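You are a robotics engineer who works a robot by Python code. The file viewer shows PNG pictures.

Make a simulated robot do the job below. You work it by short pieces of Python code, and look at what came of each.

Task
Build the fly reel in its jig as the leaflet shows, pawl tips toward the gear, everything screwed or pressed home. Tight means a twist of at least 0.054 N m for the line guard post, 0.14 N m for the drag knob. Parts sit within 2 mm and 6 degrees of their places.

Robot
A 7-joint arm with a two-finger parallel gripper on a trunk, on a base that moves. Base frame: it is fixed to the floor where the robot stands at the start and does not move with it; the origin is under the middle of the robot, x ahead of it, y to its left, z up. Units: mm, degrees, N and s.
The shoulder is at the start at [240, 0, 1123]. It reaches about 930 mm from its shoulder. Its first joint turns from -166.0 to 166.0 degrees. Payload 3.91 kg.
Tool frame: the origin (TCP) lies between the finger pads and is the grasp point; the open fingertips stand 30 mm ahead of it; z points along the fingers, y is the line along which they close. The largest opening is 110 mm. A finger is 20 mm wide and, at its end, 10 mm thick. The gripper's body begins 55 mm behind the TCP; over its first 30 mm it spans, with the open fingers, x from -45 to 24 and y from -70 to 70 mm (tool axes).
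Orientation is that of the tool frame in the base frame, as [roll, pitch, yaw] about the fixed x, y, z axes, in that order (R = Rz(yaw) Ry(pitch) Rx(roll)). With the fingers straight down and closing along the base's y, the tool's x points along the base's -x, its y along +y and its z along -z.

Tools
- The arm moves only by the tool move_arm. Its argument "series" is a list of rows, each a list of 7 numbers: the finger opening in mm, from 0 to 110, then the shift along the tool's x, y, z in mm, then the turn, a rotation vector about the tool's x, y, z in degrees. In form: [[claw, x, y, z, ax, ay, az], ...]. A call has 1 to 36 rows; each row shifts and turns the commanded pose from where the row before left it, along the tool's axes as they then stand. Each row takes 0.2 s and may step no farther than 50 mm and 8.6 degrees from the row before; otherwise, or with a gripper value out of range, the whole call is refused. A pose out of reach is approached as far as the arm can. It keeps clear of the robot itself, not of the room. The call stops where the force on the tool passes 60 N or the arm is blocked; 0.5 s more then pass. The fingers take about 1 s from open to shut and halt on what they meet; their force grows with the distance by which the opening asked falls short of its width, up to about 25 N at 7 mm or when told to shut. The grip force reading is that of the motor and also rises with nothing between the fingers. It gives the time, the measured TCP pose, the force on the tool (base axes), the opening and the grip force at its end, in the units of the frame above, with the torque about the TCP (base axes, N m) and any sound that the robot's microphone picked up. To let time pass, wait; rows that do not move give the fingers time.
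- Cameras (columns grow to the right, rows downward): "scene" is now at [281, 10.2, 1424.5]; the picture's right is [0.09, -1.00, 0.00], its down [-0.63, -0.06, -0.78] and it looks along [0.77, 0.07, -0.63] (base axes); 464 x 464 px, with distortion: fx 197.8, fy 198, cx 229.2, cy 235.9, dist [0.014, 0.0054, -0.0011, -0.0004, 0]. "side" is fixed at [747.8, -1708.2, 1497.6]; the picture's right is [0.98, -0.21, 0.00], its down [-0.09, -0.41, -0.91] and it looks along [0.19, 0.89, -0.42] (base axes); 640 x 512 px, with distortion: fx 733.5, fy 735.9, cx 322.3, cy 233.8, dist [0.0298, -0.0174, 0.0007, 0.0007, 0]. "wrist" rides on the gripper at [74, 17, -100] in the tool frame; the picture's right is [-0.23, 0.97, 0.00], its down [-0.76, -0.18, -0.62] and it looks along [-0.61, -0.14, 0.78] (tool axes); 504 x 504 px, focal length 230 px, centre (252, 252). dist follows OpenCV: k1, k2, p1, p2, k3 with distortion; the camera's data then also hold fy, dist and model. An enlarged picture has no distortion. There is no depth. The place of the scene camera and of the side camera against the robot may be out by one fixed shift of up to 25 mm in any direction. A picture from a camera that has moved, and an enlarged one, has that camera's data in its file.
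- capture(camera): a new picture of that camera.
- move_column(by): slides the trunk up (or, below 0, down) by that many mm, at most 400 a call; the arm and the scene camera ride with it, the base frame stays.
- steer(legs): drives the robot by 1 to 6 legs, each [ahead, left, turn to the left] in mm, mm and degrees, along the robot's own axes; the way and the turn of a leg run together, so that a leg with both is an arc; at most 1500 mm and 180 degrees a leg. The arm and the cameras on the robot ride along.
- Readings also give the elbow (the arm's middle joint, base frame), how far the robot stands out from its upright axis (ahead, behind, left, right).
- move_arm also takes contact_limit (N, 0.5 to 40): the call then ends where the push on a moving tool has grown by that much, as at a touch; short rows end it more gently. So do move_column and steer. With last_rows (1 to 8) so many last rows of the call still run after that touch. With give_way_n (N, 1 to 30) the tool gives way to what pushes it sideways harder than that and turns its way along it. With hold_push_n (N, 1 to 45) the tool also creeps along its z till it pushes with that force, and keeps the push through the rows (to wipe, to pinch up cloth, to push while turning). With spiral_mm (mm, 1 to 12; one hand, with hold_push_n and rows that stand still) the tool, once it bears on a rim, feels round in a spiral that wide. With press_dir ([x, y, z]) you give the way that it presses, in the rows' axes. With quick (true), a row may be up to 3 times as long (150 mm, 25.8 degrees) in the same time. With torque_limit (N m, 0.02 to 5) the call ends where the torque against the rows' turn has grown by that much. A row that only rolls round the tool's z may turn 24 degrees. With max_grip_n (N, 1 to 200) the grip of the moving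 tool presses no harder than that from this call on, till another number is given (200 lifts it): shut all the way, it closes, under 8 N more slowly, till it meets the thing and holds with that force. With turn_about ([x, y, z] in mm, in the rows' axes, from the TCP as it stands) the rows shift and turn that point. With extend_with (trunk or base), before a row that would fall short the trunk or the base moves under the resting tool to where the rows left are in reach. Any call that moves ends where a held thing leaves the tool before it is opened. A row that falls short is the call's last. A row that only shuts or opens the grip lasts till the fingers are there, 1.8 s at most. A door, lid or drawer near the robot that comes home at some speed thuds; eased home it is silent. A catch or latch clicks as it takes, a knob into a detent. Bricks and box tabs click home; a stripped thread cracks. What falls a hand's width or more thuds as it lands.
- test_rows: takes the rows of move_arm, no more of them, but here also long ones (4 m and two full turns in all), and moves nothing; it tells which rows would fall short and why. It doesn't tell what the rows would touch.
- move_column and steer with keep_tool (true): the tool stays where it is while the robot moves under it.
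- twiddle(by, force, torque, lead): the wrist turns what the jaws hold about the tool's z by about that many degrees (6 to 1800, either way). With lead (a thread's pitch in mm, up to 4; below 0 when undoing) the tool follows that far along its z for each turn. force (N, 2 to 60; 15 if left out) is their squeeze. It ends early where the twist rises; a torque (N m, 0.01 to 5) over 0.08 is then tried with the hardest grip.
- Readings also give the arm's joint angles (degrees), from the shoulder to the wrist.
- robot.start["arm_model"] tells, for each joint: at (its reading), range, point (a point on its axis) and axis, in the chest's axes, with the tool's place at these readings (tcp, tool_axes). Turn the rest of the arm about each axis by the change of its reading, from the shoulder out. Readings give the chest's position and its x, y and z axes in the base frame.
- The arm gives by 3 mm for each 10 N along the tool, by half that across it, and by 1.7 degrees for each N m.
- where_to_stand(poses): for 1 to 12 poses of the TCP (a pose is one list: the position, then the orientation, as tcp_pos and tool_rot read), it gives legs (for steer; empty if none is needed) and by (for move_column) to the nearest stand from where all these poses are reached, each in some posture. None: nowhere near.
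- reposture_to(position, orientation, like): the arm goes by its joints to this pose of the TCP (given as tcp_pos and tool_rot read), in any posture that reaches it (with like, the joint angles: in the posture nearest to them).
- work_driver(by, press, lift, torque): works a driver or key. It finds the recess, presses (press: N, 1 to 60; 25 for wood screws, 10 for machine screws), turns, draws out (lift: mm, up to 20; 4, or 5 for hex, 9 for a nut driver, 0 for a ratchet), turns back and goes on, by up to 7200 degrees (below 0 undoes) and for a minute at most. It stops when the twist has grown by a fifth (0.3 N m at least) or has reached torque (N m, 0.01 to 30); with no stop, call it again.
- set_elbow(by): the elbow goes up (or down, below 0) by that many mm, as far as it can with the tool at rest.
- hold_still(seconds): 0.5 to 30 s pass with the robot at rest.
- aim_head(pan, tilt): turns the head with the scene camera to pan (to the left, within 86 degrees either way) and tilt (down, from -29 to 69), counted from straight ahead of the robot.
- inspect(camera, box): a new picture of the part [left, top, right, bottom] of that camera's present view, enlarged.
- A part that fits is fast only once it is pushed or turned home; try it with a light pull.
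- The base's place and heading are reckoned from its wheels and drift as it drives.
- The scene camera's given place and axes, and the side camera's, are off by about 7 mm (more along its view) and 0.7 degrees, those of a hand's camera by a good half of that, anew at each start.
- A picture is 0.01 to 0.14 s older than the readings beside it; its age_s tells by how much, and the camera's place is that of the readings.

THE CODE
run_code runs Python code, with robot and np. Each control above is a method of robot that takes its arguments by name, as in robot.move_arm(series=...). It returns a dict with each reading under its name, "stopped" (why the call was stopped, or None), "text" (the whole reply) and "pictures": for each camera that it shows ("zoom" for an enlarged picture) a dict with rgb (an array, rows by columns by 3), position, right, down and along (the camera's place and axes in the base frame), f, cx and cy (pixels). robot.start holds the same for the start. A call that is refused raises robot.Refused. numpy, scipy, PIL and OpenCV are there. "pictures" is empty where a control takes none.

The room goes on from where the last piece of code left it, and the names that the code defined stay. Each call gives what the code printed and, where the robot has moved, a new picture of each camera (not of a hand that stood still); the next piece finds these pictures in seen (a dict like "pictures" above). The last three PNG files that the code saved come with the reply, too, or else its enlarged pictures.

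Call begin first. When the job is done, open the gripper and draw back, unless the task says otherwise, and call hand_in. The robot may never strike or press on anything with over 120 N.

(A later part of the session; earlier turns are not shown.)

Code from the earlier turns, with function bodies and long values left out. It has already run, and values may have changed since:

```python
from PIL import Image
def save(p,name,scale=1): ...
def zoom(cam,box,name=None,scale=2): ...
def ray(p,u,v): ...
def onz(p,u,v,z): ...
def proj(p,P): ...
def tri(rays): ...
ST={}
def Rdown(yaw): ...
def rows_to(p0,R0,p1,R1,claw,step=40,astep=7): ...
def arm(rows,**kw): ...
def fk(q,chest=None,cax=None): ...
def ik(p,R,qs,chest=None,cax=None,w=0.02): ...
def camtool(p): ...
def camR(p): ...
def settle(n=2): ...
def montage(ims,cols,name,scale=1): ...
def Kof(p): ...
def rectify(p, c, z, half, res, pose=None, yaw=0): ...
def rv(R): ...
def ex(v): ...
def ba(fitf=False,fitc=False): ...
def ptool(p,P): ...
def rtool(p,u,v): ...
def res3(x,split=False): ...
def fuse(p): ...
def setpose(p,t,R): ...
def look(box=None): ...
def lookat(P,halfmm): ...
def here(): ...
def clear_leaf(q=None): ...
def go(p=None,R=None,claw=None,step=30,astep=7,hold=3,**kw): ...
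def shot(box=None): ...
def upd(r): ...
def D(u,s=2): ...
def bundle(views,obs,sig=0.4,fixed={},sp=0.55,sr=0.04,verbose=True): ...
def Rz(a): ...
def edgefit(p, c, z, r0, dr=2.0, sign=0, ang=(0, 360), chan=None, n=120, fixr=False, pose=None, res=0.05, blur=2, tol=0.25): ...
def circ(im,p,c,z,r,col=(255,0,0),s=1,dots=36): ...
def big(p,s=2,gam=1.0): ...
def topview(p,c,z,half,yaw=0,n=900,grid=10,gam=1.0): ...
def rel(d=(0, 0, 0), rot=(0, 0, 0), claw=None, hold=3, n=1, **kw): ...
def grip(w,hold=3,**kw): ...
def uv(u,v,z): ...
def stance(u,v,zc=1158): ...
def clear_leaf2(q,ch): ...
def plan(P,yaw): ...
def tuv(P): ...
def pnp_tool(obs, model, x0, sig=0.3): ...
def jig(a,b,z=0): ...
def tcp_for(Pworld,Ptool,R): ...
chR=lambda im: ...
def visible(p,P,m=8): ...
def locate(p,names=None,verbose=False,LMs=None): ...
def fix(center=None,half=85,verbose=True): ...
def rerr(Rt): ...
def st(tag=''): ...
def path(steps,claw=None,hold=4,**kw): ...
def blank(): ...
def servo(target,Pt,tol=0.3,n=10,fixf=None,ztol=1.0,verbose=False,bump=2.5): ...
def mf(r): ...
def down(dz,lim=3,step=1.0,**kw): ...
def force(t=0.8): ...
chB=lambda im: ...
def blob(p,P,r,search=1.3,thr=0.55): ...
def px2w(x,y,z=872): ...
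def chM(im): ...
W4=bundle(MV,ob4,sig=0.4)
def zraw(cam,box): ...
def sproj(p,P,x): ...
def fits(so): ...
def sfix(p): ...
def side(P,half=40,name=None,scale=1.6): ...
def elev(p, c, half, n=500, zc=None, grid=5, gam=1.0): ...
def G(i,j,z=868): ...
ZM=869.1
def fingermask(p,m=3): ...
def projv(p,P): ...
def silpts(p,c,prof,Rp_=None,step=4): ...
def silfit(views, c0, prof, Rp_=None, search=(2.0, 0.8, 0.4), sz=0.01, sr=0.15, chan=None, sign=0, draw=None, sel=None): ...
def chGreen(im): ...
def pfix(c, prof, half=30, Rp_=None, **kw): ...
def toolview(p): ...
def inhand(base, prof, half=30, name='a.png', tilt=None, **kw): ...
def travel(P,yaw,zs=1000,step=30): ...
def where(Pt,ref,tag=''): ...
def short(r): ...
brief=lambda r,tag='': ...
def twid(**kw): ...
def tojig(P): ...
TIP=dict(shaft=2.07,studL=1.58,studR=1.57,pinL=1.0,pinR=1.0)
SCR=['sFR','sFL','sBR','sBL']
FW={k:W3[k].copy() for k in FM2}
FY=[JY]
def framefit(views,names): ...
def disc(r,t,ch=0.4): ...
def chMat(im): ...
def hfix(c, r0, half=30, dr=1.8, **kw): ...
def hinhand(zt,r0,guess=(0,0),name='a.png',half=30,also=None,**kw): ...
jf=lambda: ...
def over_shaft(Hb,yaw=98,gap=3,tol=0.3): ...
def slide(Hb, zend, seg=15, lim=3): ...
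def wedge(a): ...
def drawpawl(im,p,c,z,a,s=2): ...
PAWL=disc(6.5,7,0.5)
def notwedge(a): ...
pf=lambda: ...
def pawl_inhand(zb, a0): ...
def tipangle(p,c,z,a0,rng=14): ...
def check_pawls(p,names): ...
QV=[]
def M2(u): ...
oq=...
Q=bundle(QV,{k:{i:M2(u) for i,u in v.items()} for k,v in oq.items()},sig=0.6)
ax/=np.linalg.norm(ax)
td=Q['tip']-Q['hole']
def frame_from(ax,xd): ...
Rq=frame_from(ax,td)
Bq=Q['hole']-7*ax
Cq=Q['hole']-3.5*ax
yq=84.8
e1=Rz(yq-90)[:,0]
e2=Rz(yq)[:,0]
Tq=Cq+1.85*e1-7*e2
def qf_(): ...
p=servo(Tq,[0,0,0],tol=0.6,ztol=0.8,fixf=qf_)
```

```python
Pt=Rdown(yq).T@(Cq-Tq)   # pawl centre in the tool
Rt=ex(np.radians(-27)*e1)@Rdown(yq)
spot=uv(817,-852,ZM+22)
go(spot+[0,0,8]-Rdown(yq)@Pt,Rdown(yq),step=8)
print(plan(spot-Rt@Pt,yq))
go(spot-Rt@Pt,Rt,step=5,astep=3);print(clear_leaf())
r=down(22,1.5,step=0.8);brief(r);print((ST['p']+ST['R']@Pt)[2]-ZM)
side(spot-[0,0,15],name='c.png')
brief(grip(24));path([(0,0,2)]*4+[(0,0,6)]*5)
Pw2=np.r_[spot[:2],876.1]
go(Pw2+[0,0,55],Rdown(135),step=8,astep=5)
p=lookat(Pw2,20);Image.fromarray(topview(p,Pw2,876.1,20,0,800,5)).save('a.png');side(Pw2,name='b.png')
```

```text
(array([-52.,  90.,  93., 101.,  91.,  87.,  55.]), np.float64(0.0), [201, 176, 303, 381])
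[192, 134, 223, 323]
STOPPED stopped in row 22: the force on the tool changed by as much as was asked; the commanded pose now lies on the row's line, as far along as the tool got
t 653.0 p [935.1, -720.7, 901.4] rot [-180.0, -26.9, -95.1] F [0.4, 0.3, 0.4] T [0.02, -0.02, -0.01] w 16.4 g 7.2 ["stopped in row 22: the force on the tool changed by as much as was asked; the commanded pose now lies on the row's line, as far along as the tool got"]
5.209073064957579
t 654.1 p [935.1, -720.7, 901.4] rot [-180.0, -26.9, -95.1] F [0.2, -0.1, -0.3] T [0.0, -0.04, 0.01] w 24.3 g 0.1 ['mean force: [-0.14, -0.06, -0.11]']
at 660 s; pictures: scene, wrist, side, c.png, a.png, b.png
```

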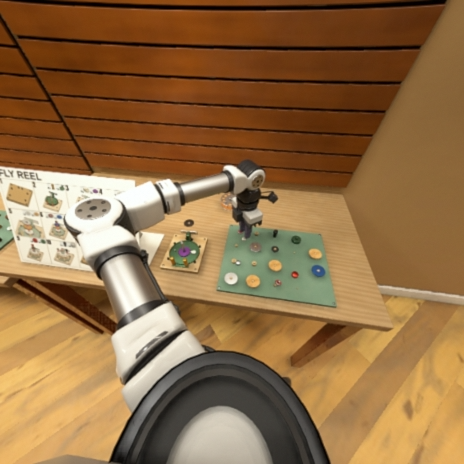

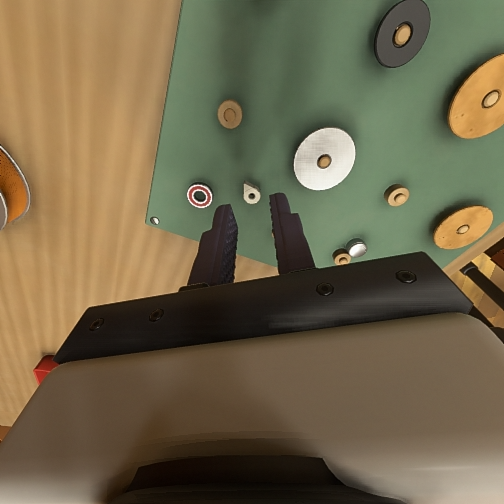

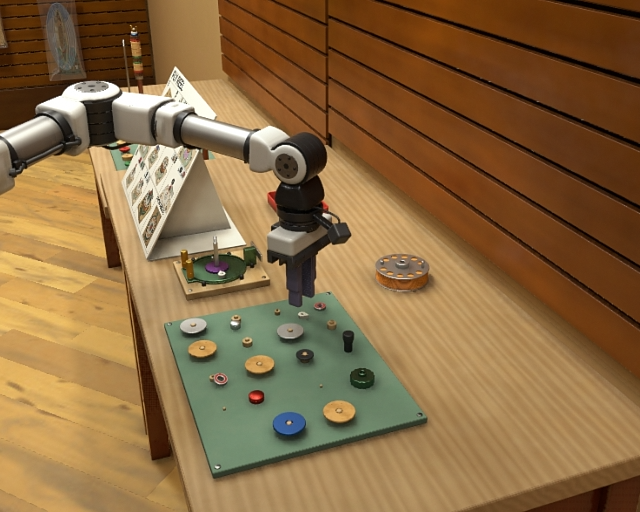

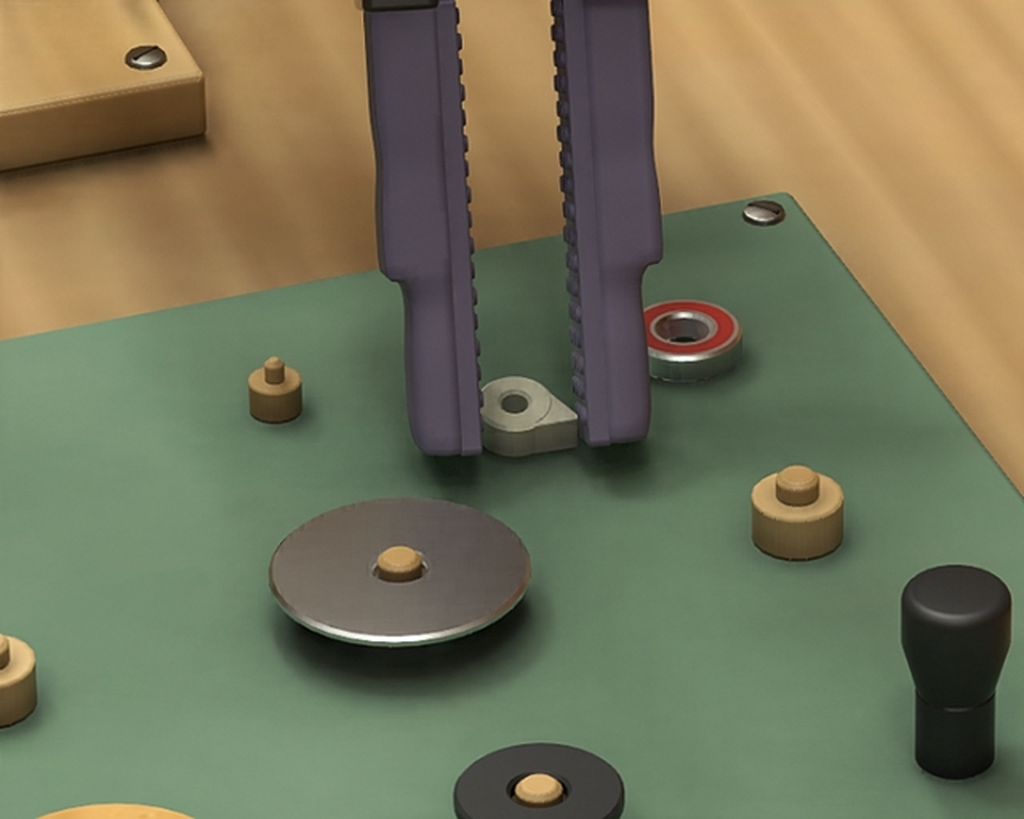

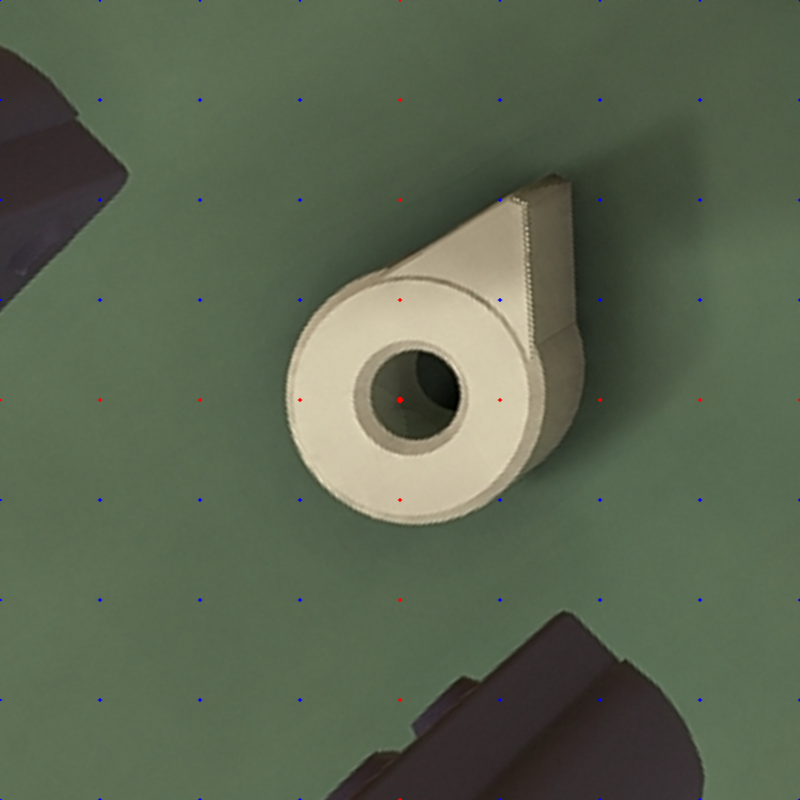

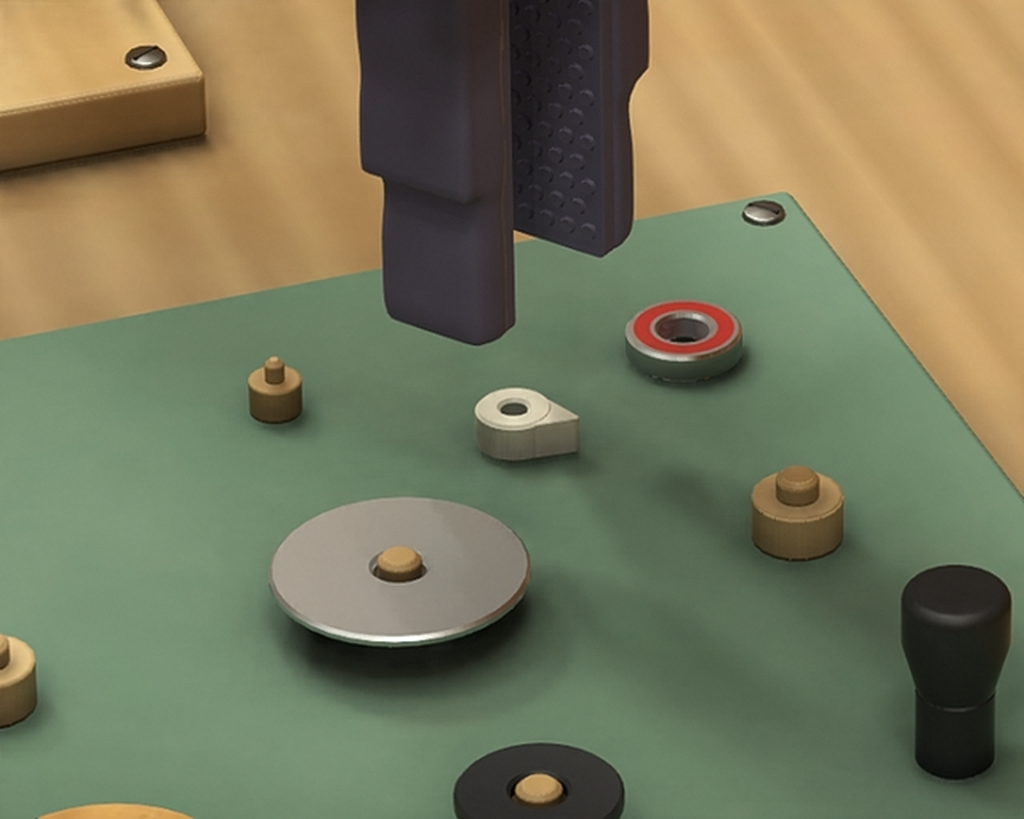

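```python
c,sw,qf=silfit(p,Pw2-[0,0,7],PAWL,chan=chGreen,sign=1,sel=notwedge(-29));a2=tipangle(p,c,875.9,-29);print(c,sw,qf,a2)
Bp=c.copy();yaw=180+(-28.8)
pf=lambda:pfix(Bp,PAWL,20,chan=chGreen,sign=1,sel=notwedge(-29))
grip(20)
go(Bp+[0,0,45],Rdown(yaw),step=5,astep=6)
p=servo(Bp+[0,0,43],[0,0,0],tol=0.6,fixf=pf)
r=go(Bp+[0,0,33],Rdown(yaw),step=3,contact_limit=2)
p=servo(Bp+[0,0,31.3],[0,0,0],tol=0.45,ztol=0.6,fixf=pf)
grip(16.5);brief(grip(0,max_grip_n=5));brief(grip(0,max_grip_n=14))
zb=ST['p'][2]-ZM;print(zb)
path([(0,0,2)]*3+[(0,0,5)]*5)
HB,At=pawl_inhand(zb,0);side(ST['p']-[0,0,25],name='b.png')
```

```text
[ 931.551 -725.677  869.1  ] 0.03 1.0 -28.43465039417212
servo 1 err [ 0.2  -0.14 -0.05] rot [179.9  -0.1 -29. ] (0.05, 1.0)
servo 5 err [ 0.31 -0.25  0.21] rot [179.91  -0.17 -28.51] (0.01, 0.98)
t 674.6 p [932.8, -724.6, 899.1] rot [179.9, -0.2, -28.5] F [0.4, 0.2, -0.5] T [-0.01, -0.05, -0.01] w 13.3 g 4.6 ['mean force: [-0.03, 0.0, 0.05]']
t 675.5 p [932.8, -724.6, 899.1] rot [179.9, -0.2, -28.5] F [0.7, 0.6, -0.1] T [-0.01, -0.02, 0.02] w 12.8 g 13.6 ['mean force: [-0.02, 0.1, -0.01]']
31.18990898258437
pawl in hand [ 0.29  0.12 31.19] -0.01 0.84 hole [0.08 0.05 2.78] 0.85 tip -1.8
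at 678 s; pictures: scene, wrist, side, a.png, b.png
```

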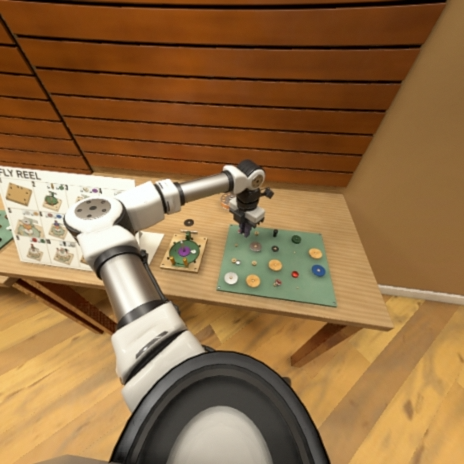

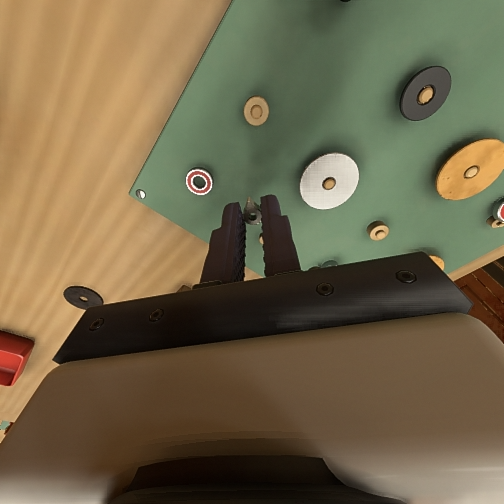

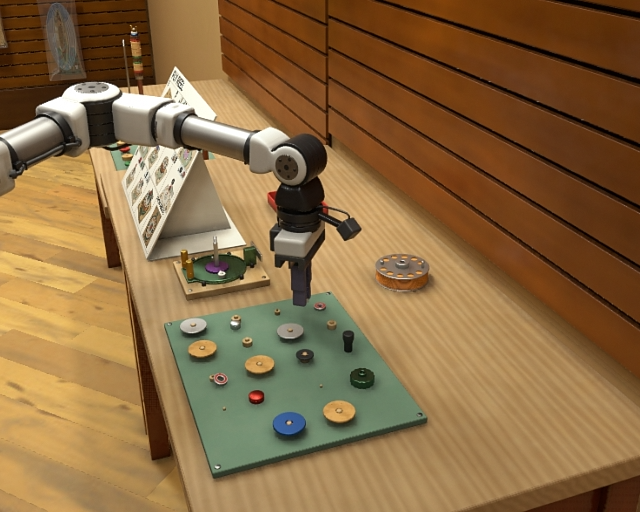

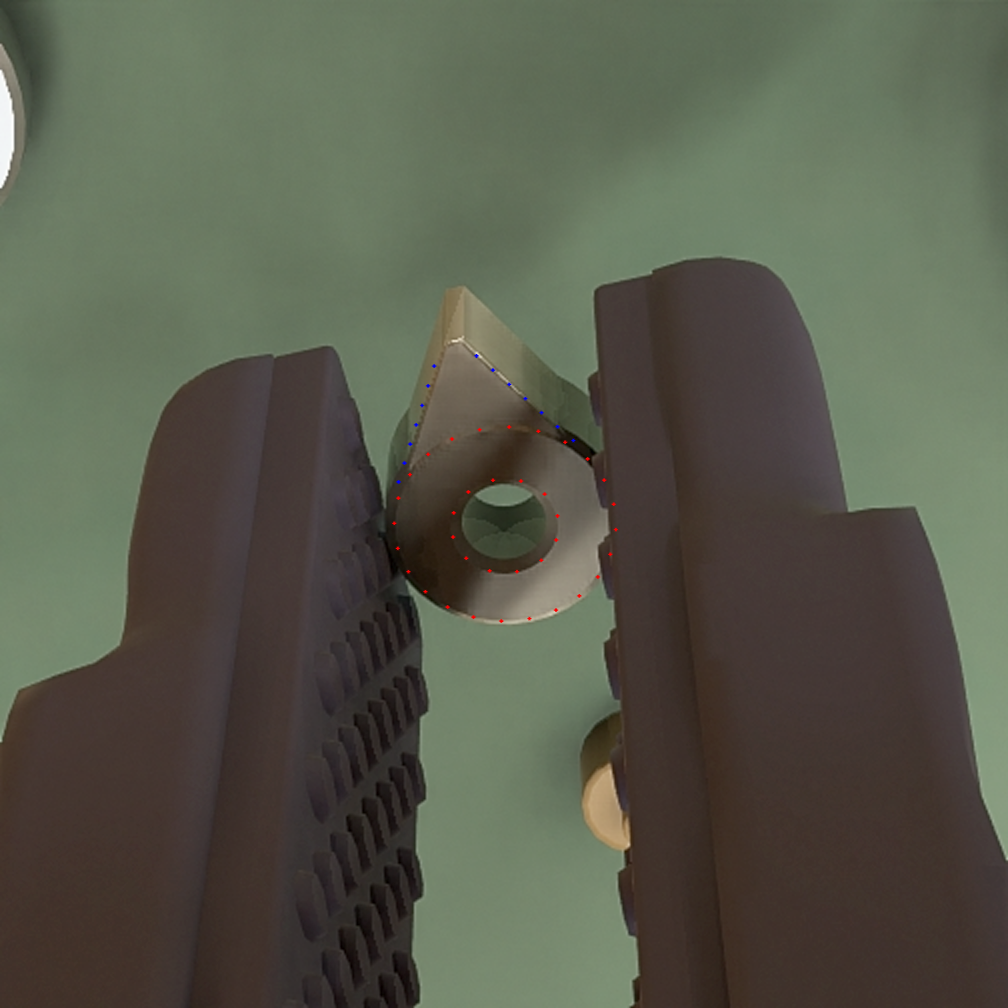

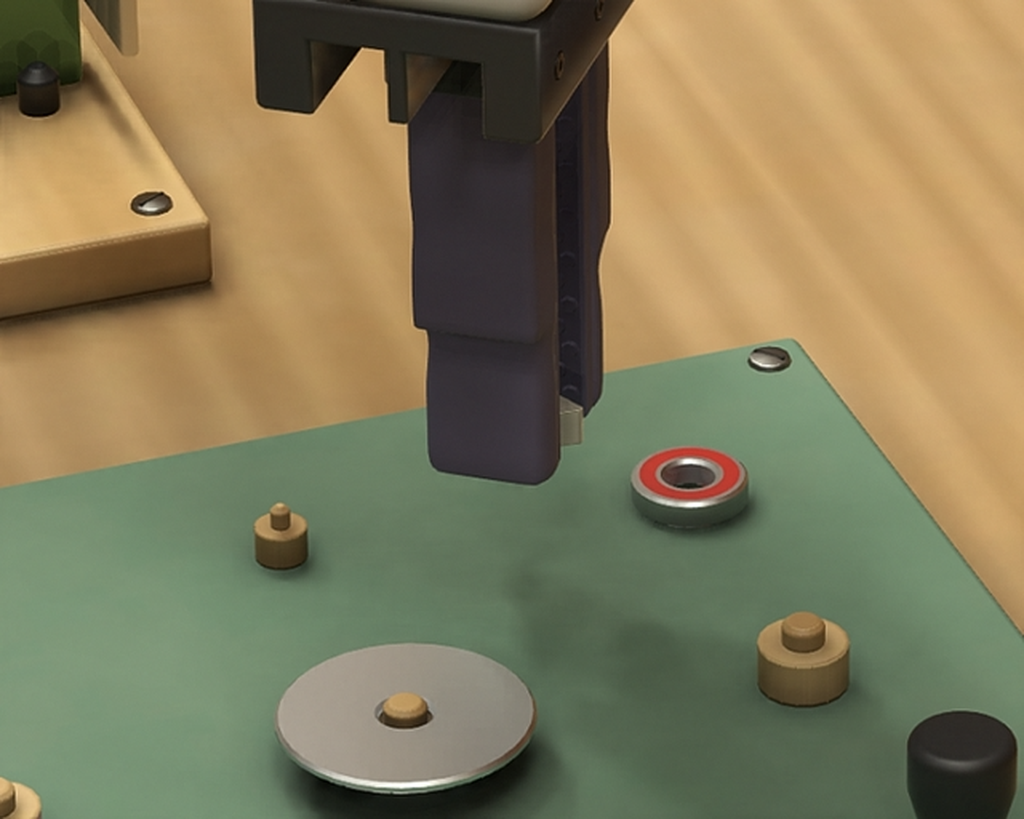

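```python
At=-1.0;HB=np.array([0.2,0.08,zb])
travel(jig(-25,10),99)
v1=lookat(jig(0,-5,10),110)
go(jig(35,5,122),Rdown(100),step=12);v2=lookat(jig(0,-5,10),110)
framefit([v1,v2],['shaft','pinL'])
for v in (v1,v2):
    for k in ('pinL','shaft'):
        (x,qf),g=blob(v,FW[k],TIP[k]);print(k,(x[:2]-FW[k][:2]).round(2),x[2].round(2),round(qf,2),int(g))
pL=FW['pinL'].copy();d=FW['shaft']-pL;aL=np.degrees(np.arctan2(d[1],d[0]));yawL=aL+180+At;print(aL,yawL)
go(pL+[0,0,HB[2]+70],Rdown(yawL),step=10);print(clear_leaf())
go(pL+[0,0,HB[2]+35],Rdown(yawL),step=6,contact_limit=3);print(clear_leaf(),ST['r']['elbow'])
zoom('scene',[90,140,230,280],'a.png',2);zoom('side',[120,60,320,300],'b.png',1.6);save(jf(),'c.png',2)
```

```text
frame [ 811.835 -542.92     9.299] moved [ 0.07 -0.06  0.04] ['shaft', 'pinL', 'shaft', 'pinL'] rms 0.038000000000000006
pinL [0.02 0.05] 1.0 1.0 223
shaft [-0.02  0.05] 2.04 1.0 217
pinL [-0.03 -0.01] 0.99 1.0 194
shaft [ 0.03 -0.07] 2.08 1.0 234
-80.40299550098929 98.59700449901071
[366, 111, 74, 165]
[355, 92, 74, 161] [453.1, -448.6, 1159.1]
at 687 s; pictures: scene, wrist, side, a.png, b.png, c.png
```

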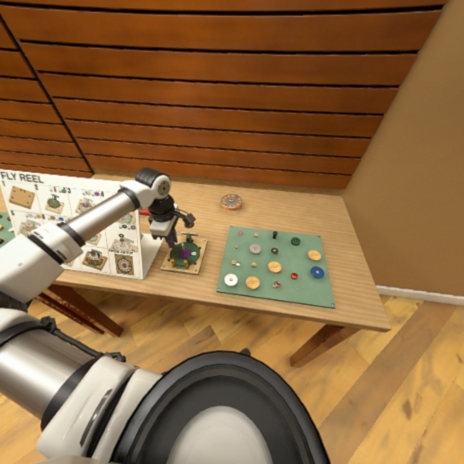

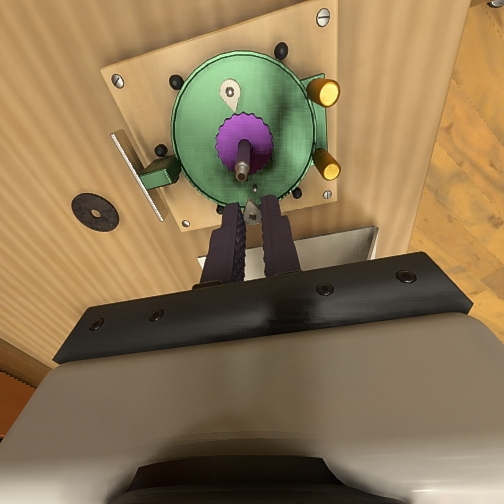

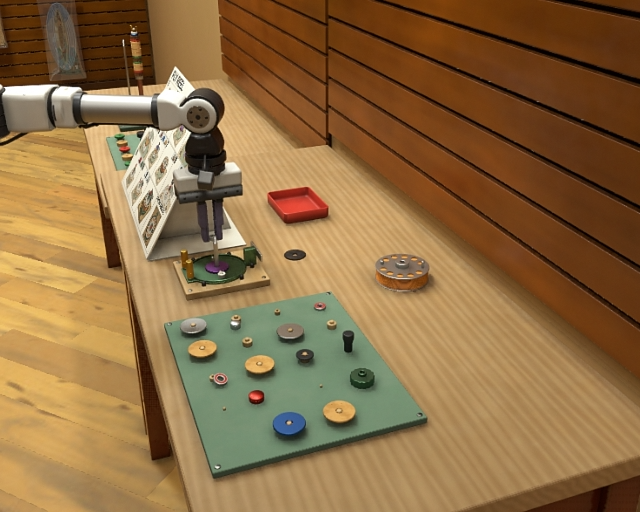

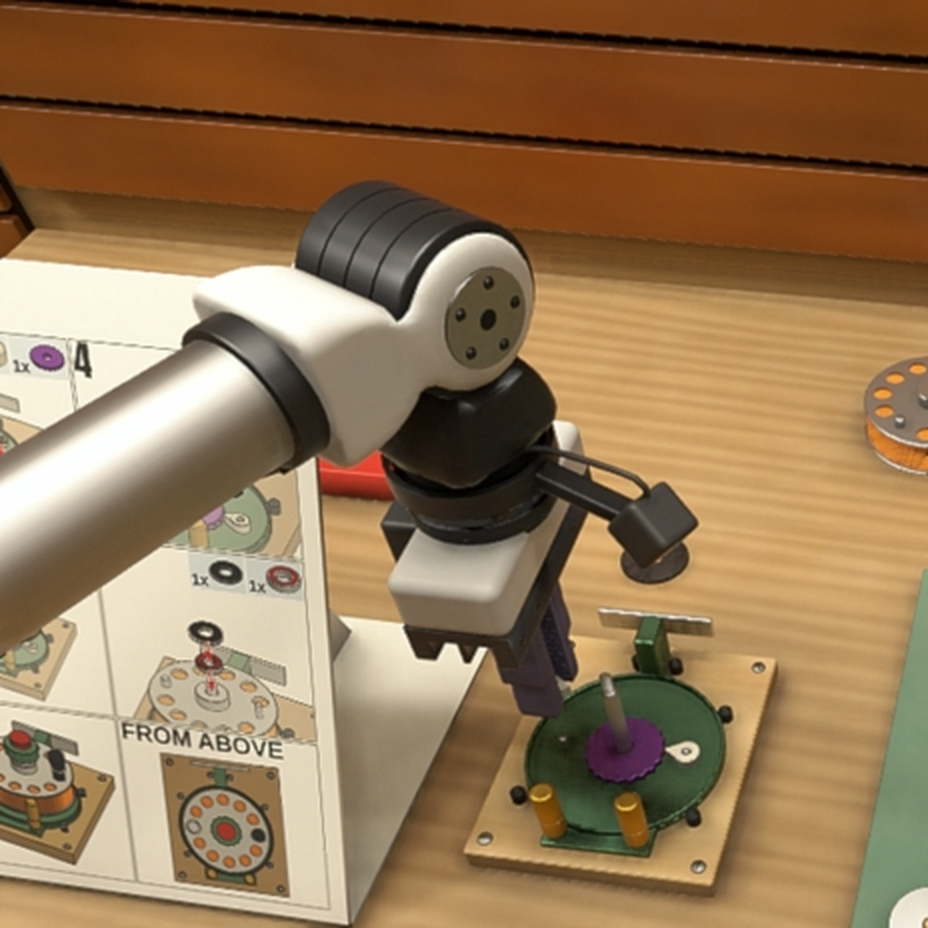

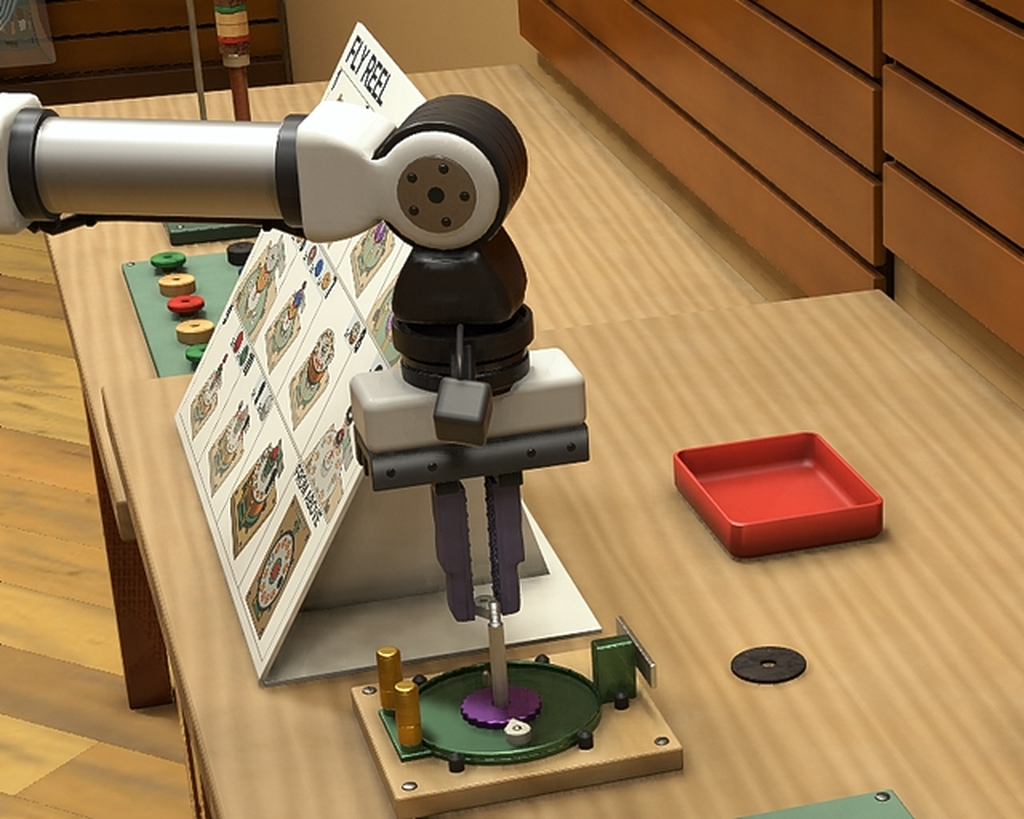

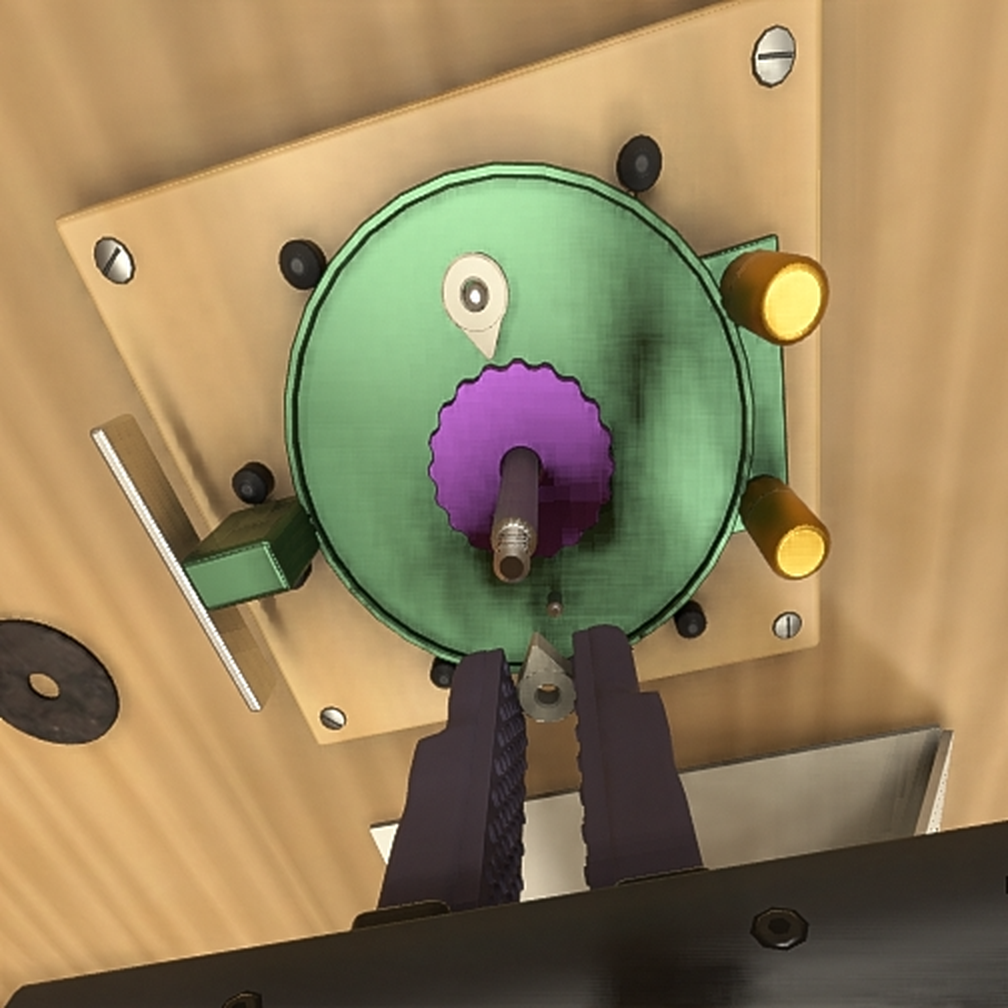

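```python
r=go(pL+[0,0,HB[2]+7],Rdown(yawL),step=4,contact_limit=2.5);print(clear_leaf())
if not r['stopped']:
    p=servo(pL+[0,0,2.5],HB,tol=0.3,fixf=jf)
    r=down(13,2.5,step=0.7);brief(r);e=where(HB,pL);print('underside z',pL[2]+e[2])
    if e[2]<-0.6 and np.hypot(*e[:2])<1.0:
        r=path([(0,0,0)]*10,hold=0,hold_push_n=4,give_way_n=1);brief(r);e=where(HB,pL);print('underside z',pL[2]+e[2],force())
print(clear_leaf())
pawl_inhand(zb,0);side(pL,name='b.png')
```

```text
[350, 85, 74, 160]
servo 2 err [ 0.18 -0.   -0.07] rot [179.98  -0.06 -81.4 ] {'sFL': 0.05, 'sBR': 0.08, 'sBL': 0.03}
STOPPED stopped in row 18: the force on the tool changed by as much as was asked; the commanded pose now lies on the row's line, as far along as the tool got
t 695.9 p [806.2, -510.0, 908.4] rot [180.0, -0.1, -81.4] F [0.0, 1.0, 0.2] T [0.03, -0.01, 0.0] w 12.8 g 13.8 ["stopped in row 18: the force on the tool changed by as much as was asked; the commanded pose now lies on the row's line, as far along as the tool got"]
 part-ref [-0.19  0.7  -7.71] rot [-180.    -0.1  -81.4] 3
underside z 877.2870296780201
t 698.2 p [806.2, -510.0, 908.4] rot [180.0, -0.1, -81.4] F [0.0, 0.3, 4.6] T [0.02, 0.02, 0.02] w 12.8 g 13.8 ['mean force: [0.01, -0.12, 3.99]']
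 part-ref [-0.16  0.71 -7.74] rot [-180.    -0.1  -81.4] 3
underside z 877.2552739300563 [-0.1  -0.01  4.41]
[344, 80, 73, 158]
pawl in hand [ 0.26  0.06 31.19] 0.01 1.0 hole [0.21 0.06 2.89] 1.0 tip -0.2
at 699 s; pictures: scene, wrist, side, a.png, b.png
```

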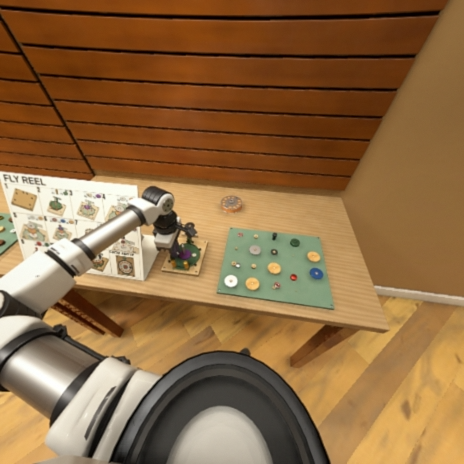

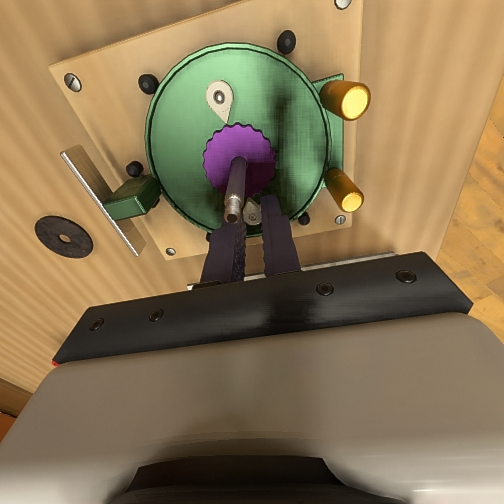

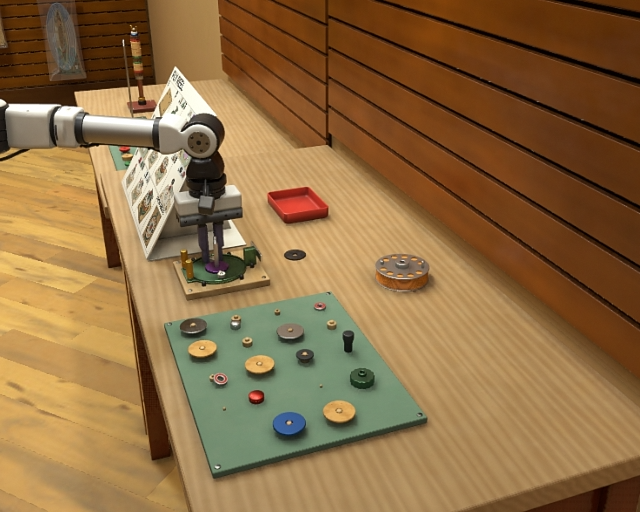

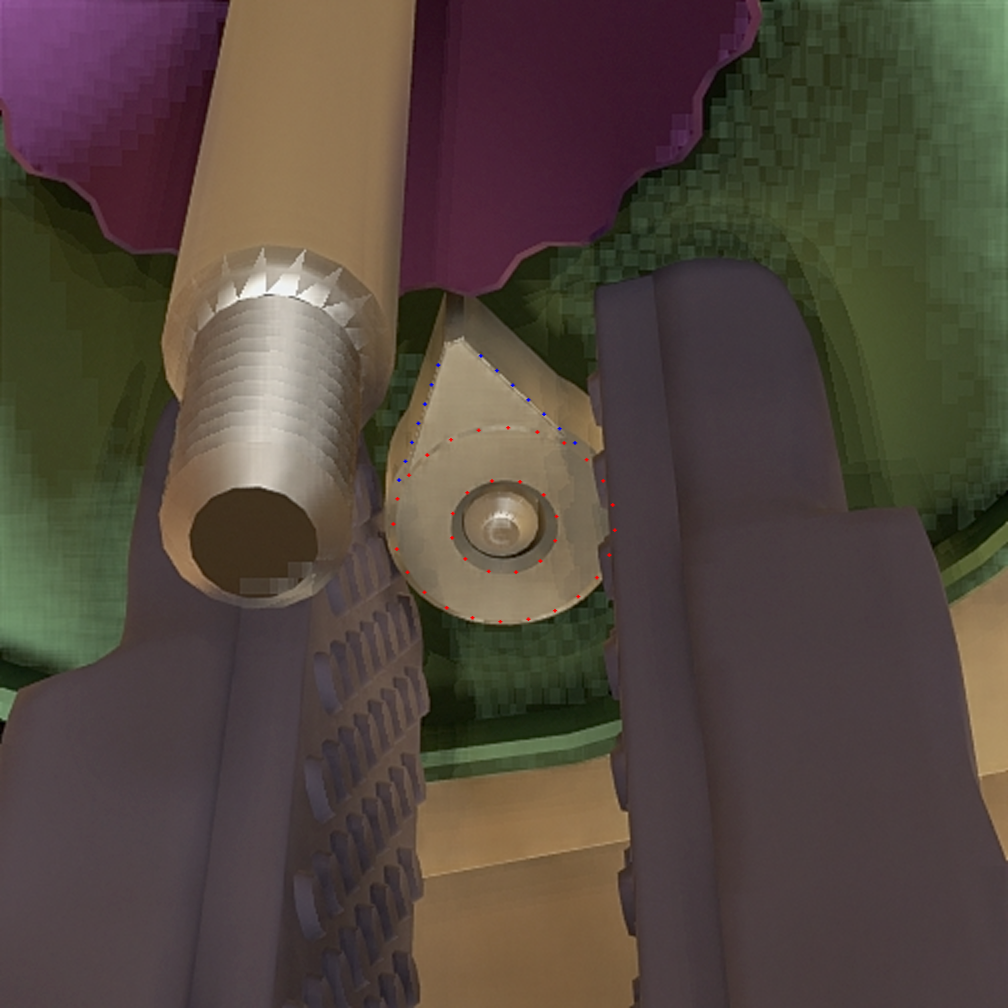

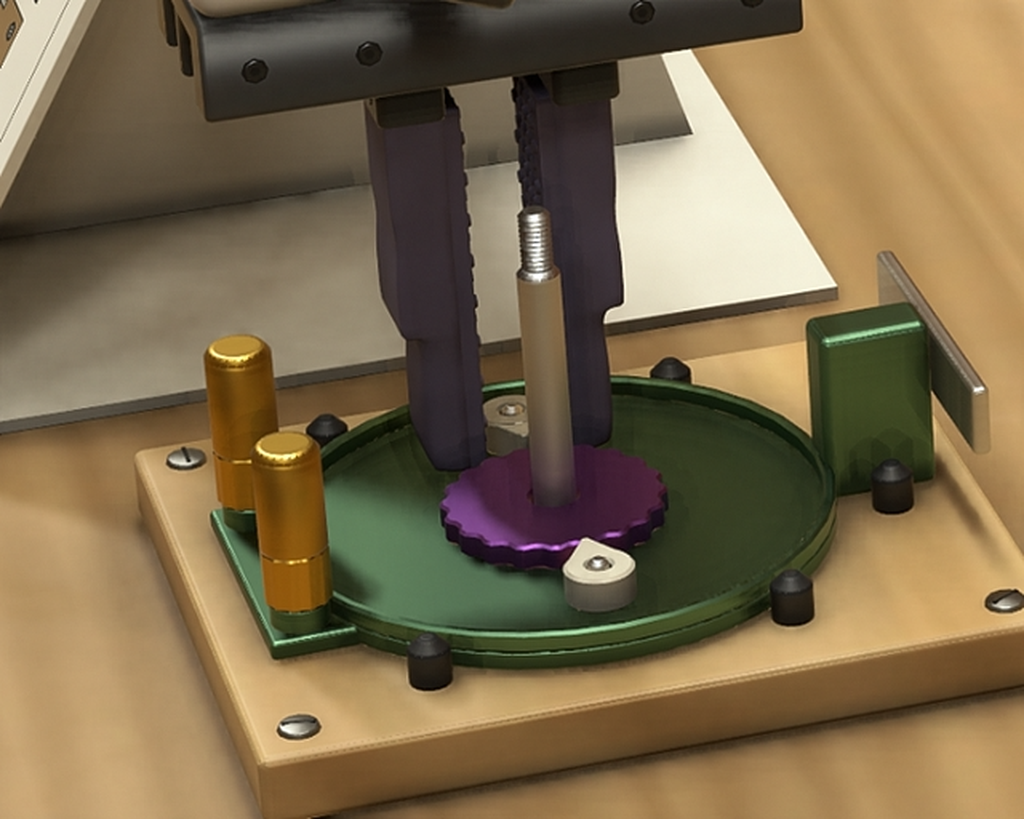

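```python
path([(0,0,1.2)]);brief(grip(18));path([(0,0,2)]*5+[(0,0,8)]*9)
def twin(P,half):
    # a wide view located by the screws, and an enlarged one from the same pose
    v=locate(lookat(jig(0,-5,10),110),SCR);p=lookat(P,half);setpose(p,v['t'],v['R']);p['raw']=(v['t'],v['R']);return v,p
go(jig(-10,15,122),Rdown(98),step=10,claw=80)
v,p=twin(FW['shaft']-[0,0,56],45);framefit([v],['shaft','pinL','pinR'])
im=topview(p,FW['shaft'],884.2,45,FY[0]+0.3,1100,grid=5);Image.fromarray(im).save('a.png')
Image.fromarray(check_pawls(p,['pinR','pinL'])).save('b.png')
```

```text
t 701.3 p [806.2, -510.0, 908.0] rot [180.0, -0.1, -81.4] F [0.5, 0.5, 0.4] T [0.01, 0.02, -0.04] w 18.3 g 0.1 ['mean force: [0.37, -0.3, 0.54]']
frame [ 811.715 -542.846    8.89 ] moved [-0.12  0.07 -0.41] ['shaft', 'pinL', 'pinR'] rms 0.128
pinR off [-0.07 -0.71] 0.83 tip vs gear -2.7
pinL off [-0.52  0.43] 0.78 tip vs gear 2.1
at 706 s; pictures: scene, wrist, side, a.png, b.png
```

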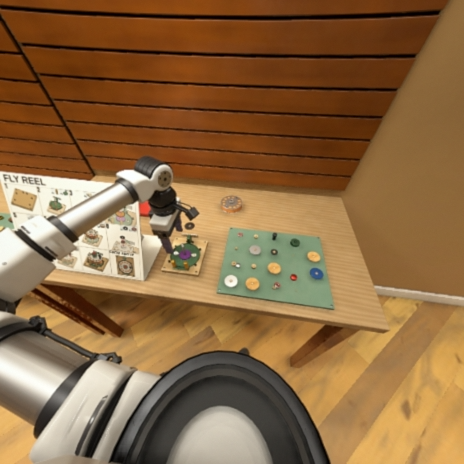

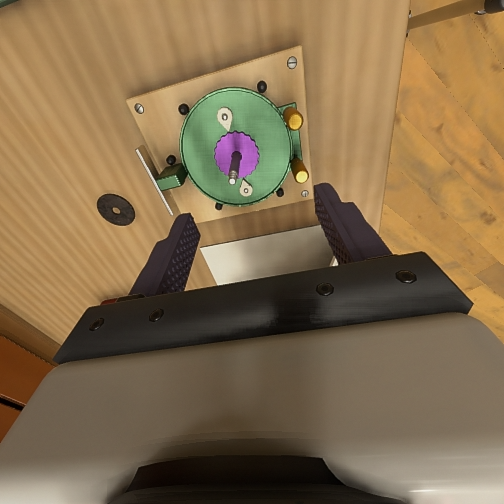

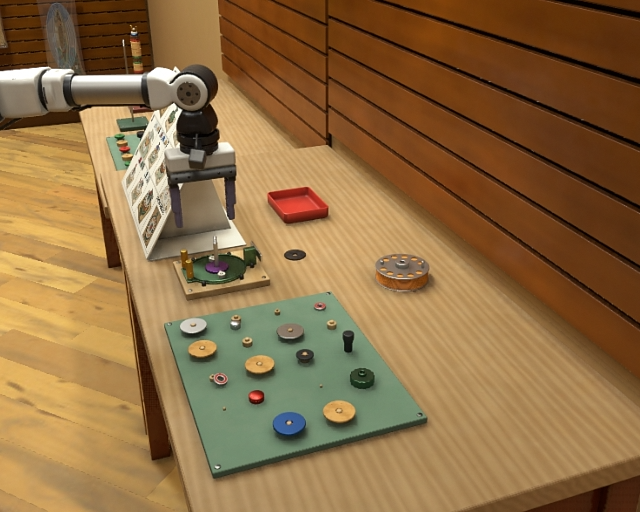

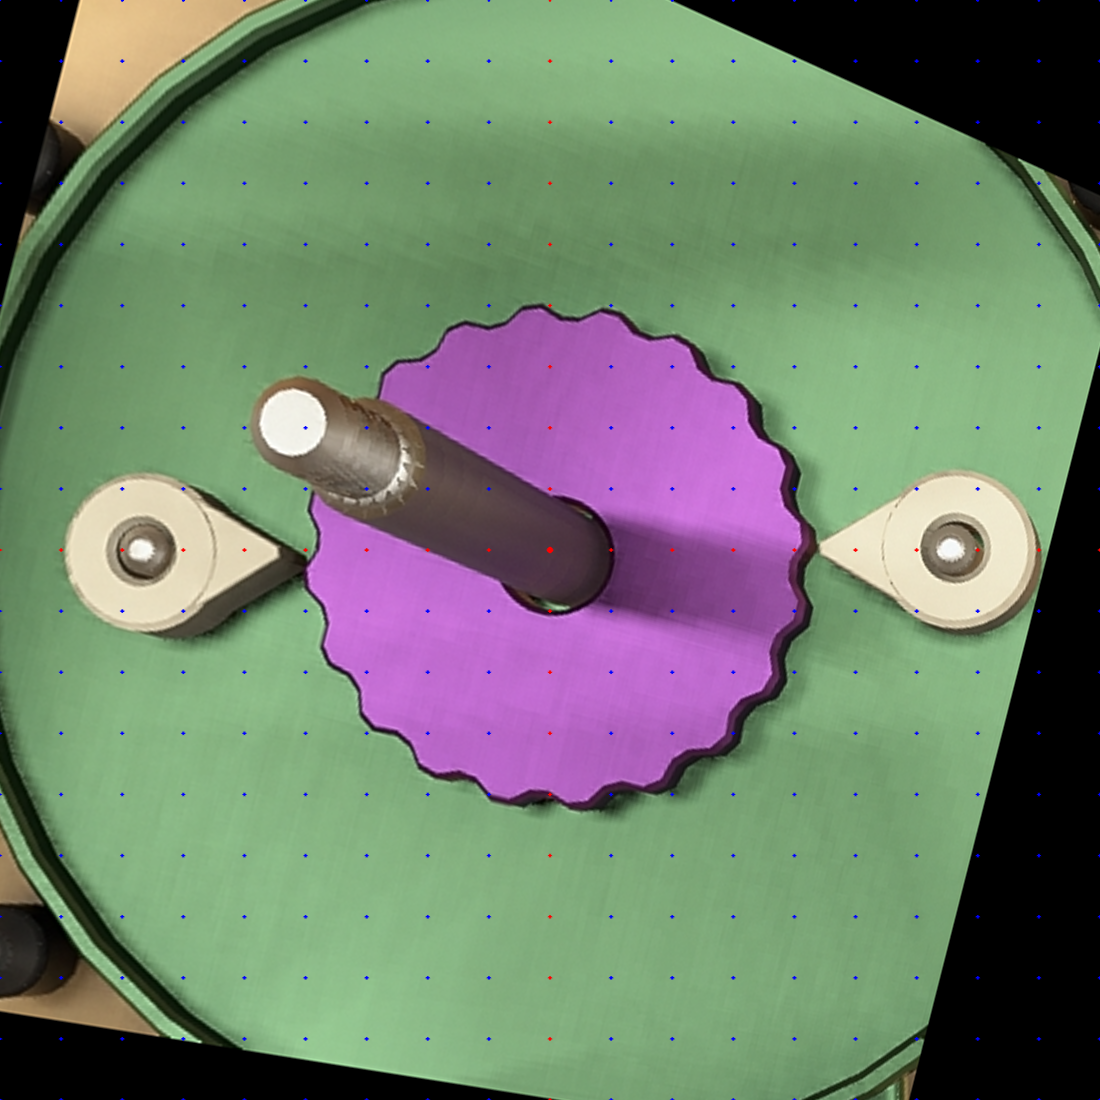

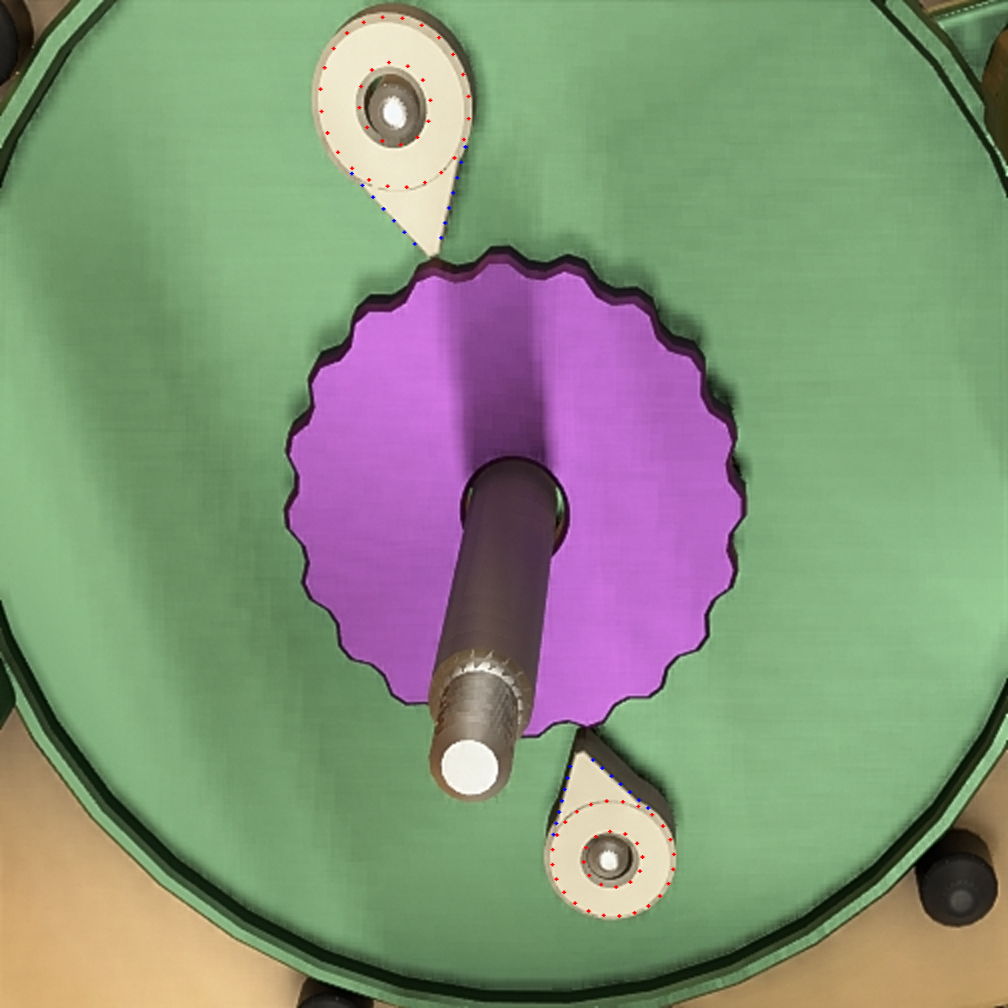

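```python
ims=[]
for k in ('cork1','steel1','blue'):
    P=np.r_[W4[k][:2],878];ims.append(elev(side(P),P,24,520,grid=4))
montage(ims,3,'b.png')
Pc=np.r_[W4['cork1'][:2],877]
CORK=disc(21.5,2.6,0.5)
travel(Pc,98);grip(53)
go(Pc+[0,0,44],Rdown(98),step=10)
p=lookat(Pc,32);dr=[]
print(Pc,silfit(p,Pc,CORK,draw=dr,sr=0.5),silfit(p,Pc,CORK,sr=0.5,chan=chGreen,sign=1),p['t'])
print(edgefit(p,Pc,879.6,4.9,1.0),edgefit(p,Pc,879.6,21.0,1.0))
Image.fromarray(dr[0]).save('a.png')
```

```text
[ 769.181 -792.839  877.   ] (array([ 770.001, -791.214,  877.   ]), -0.62, 0.86) (array([ 769.967, -791.581,  877.   ]), -0.35, 1.0) [ 769.968 -793.035  921.098]
(array([ 769.983, -792.134,    4.131]), np.float64(0.6583333333333333)) (array([ 769.946, -791.867,   20.968]), np.float64(0.95))
at 714 s; pictures: scene, wrist, side, b.png, a.png
```

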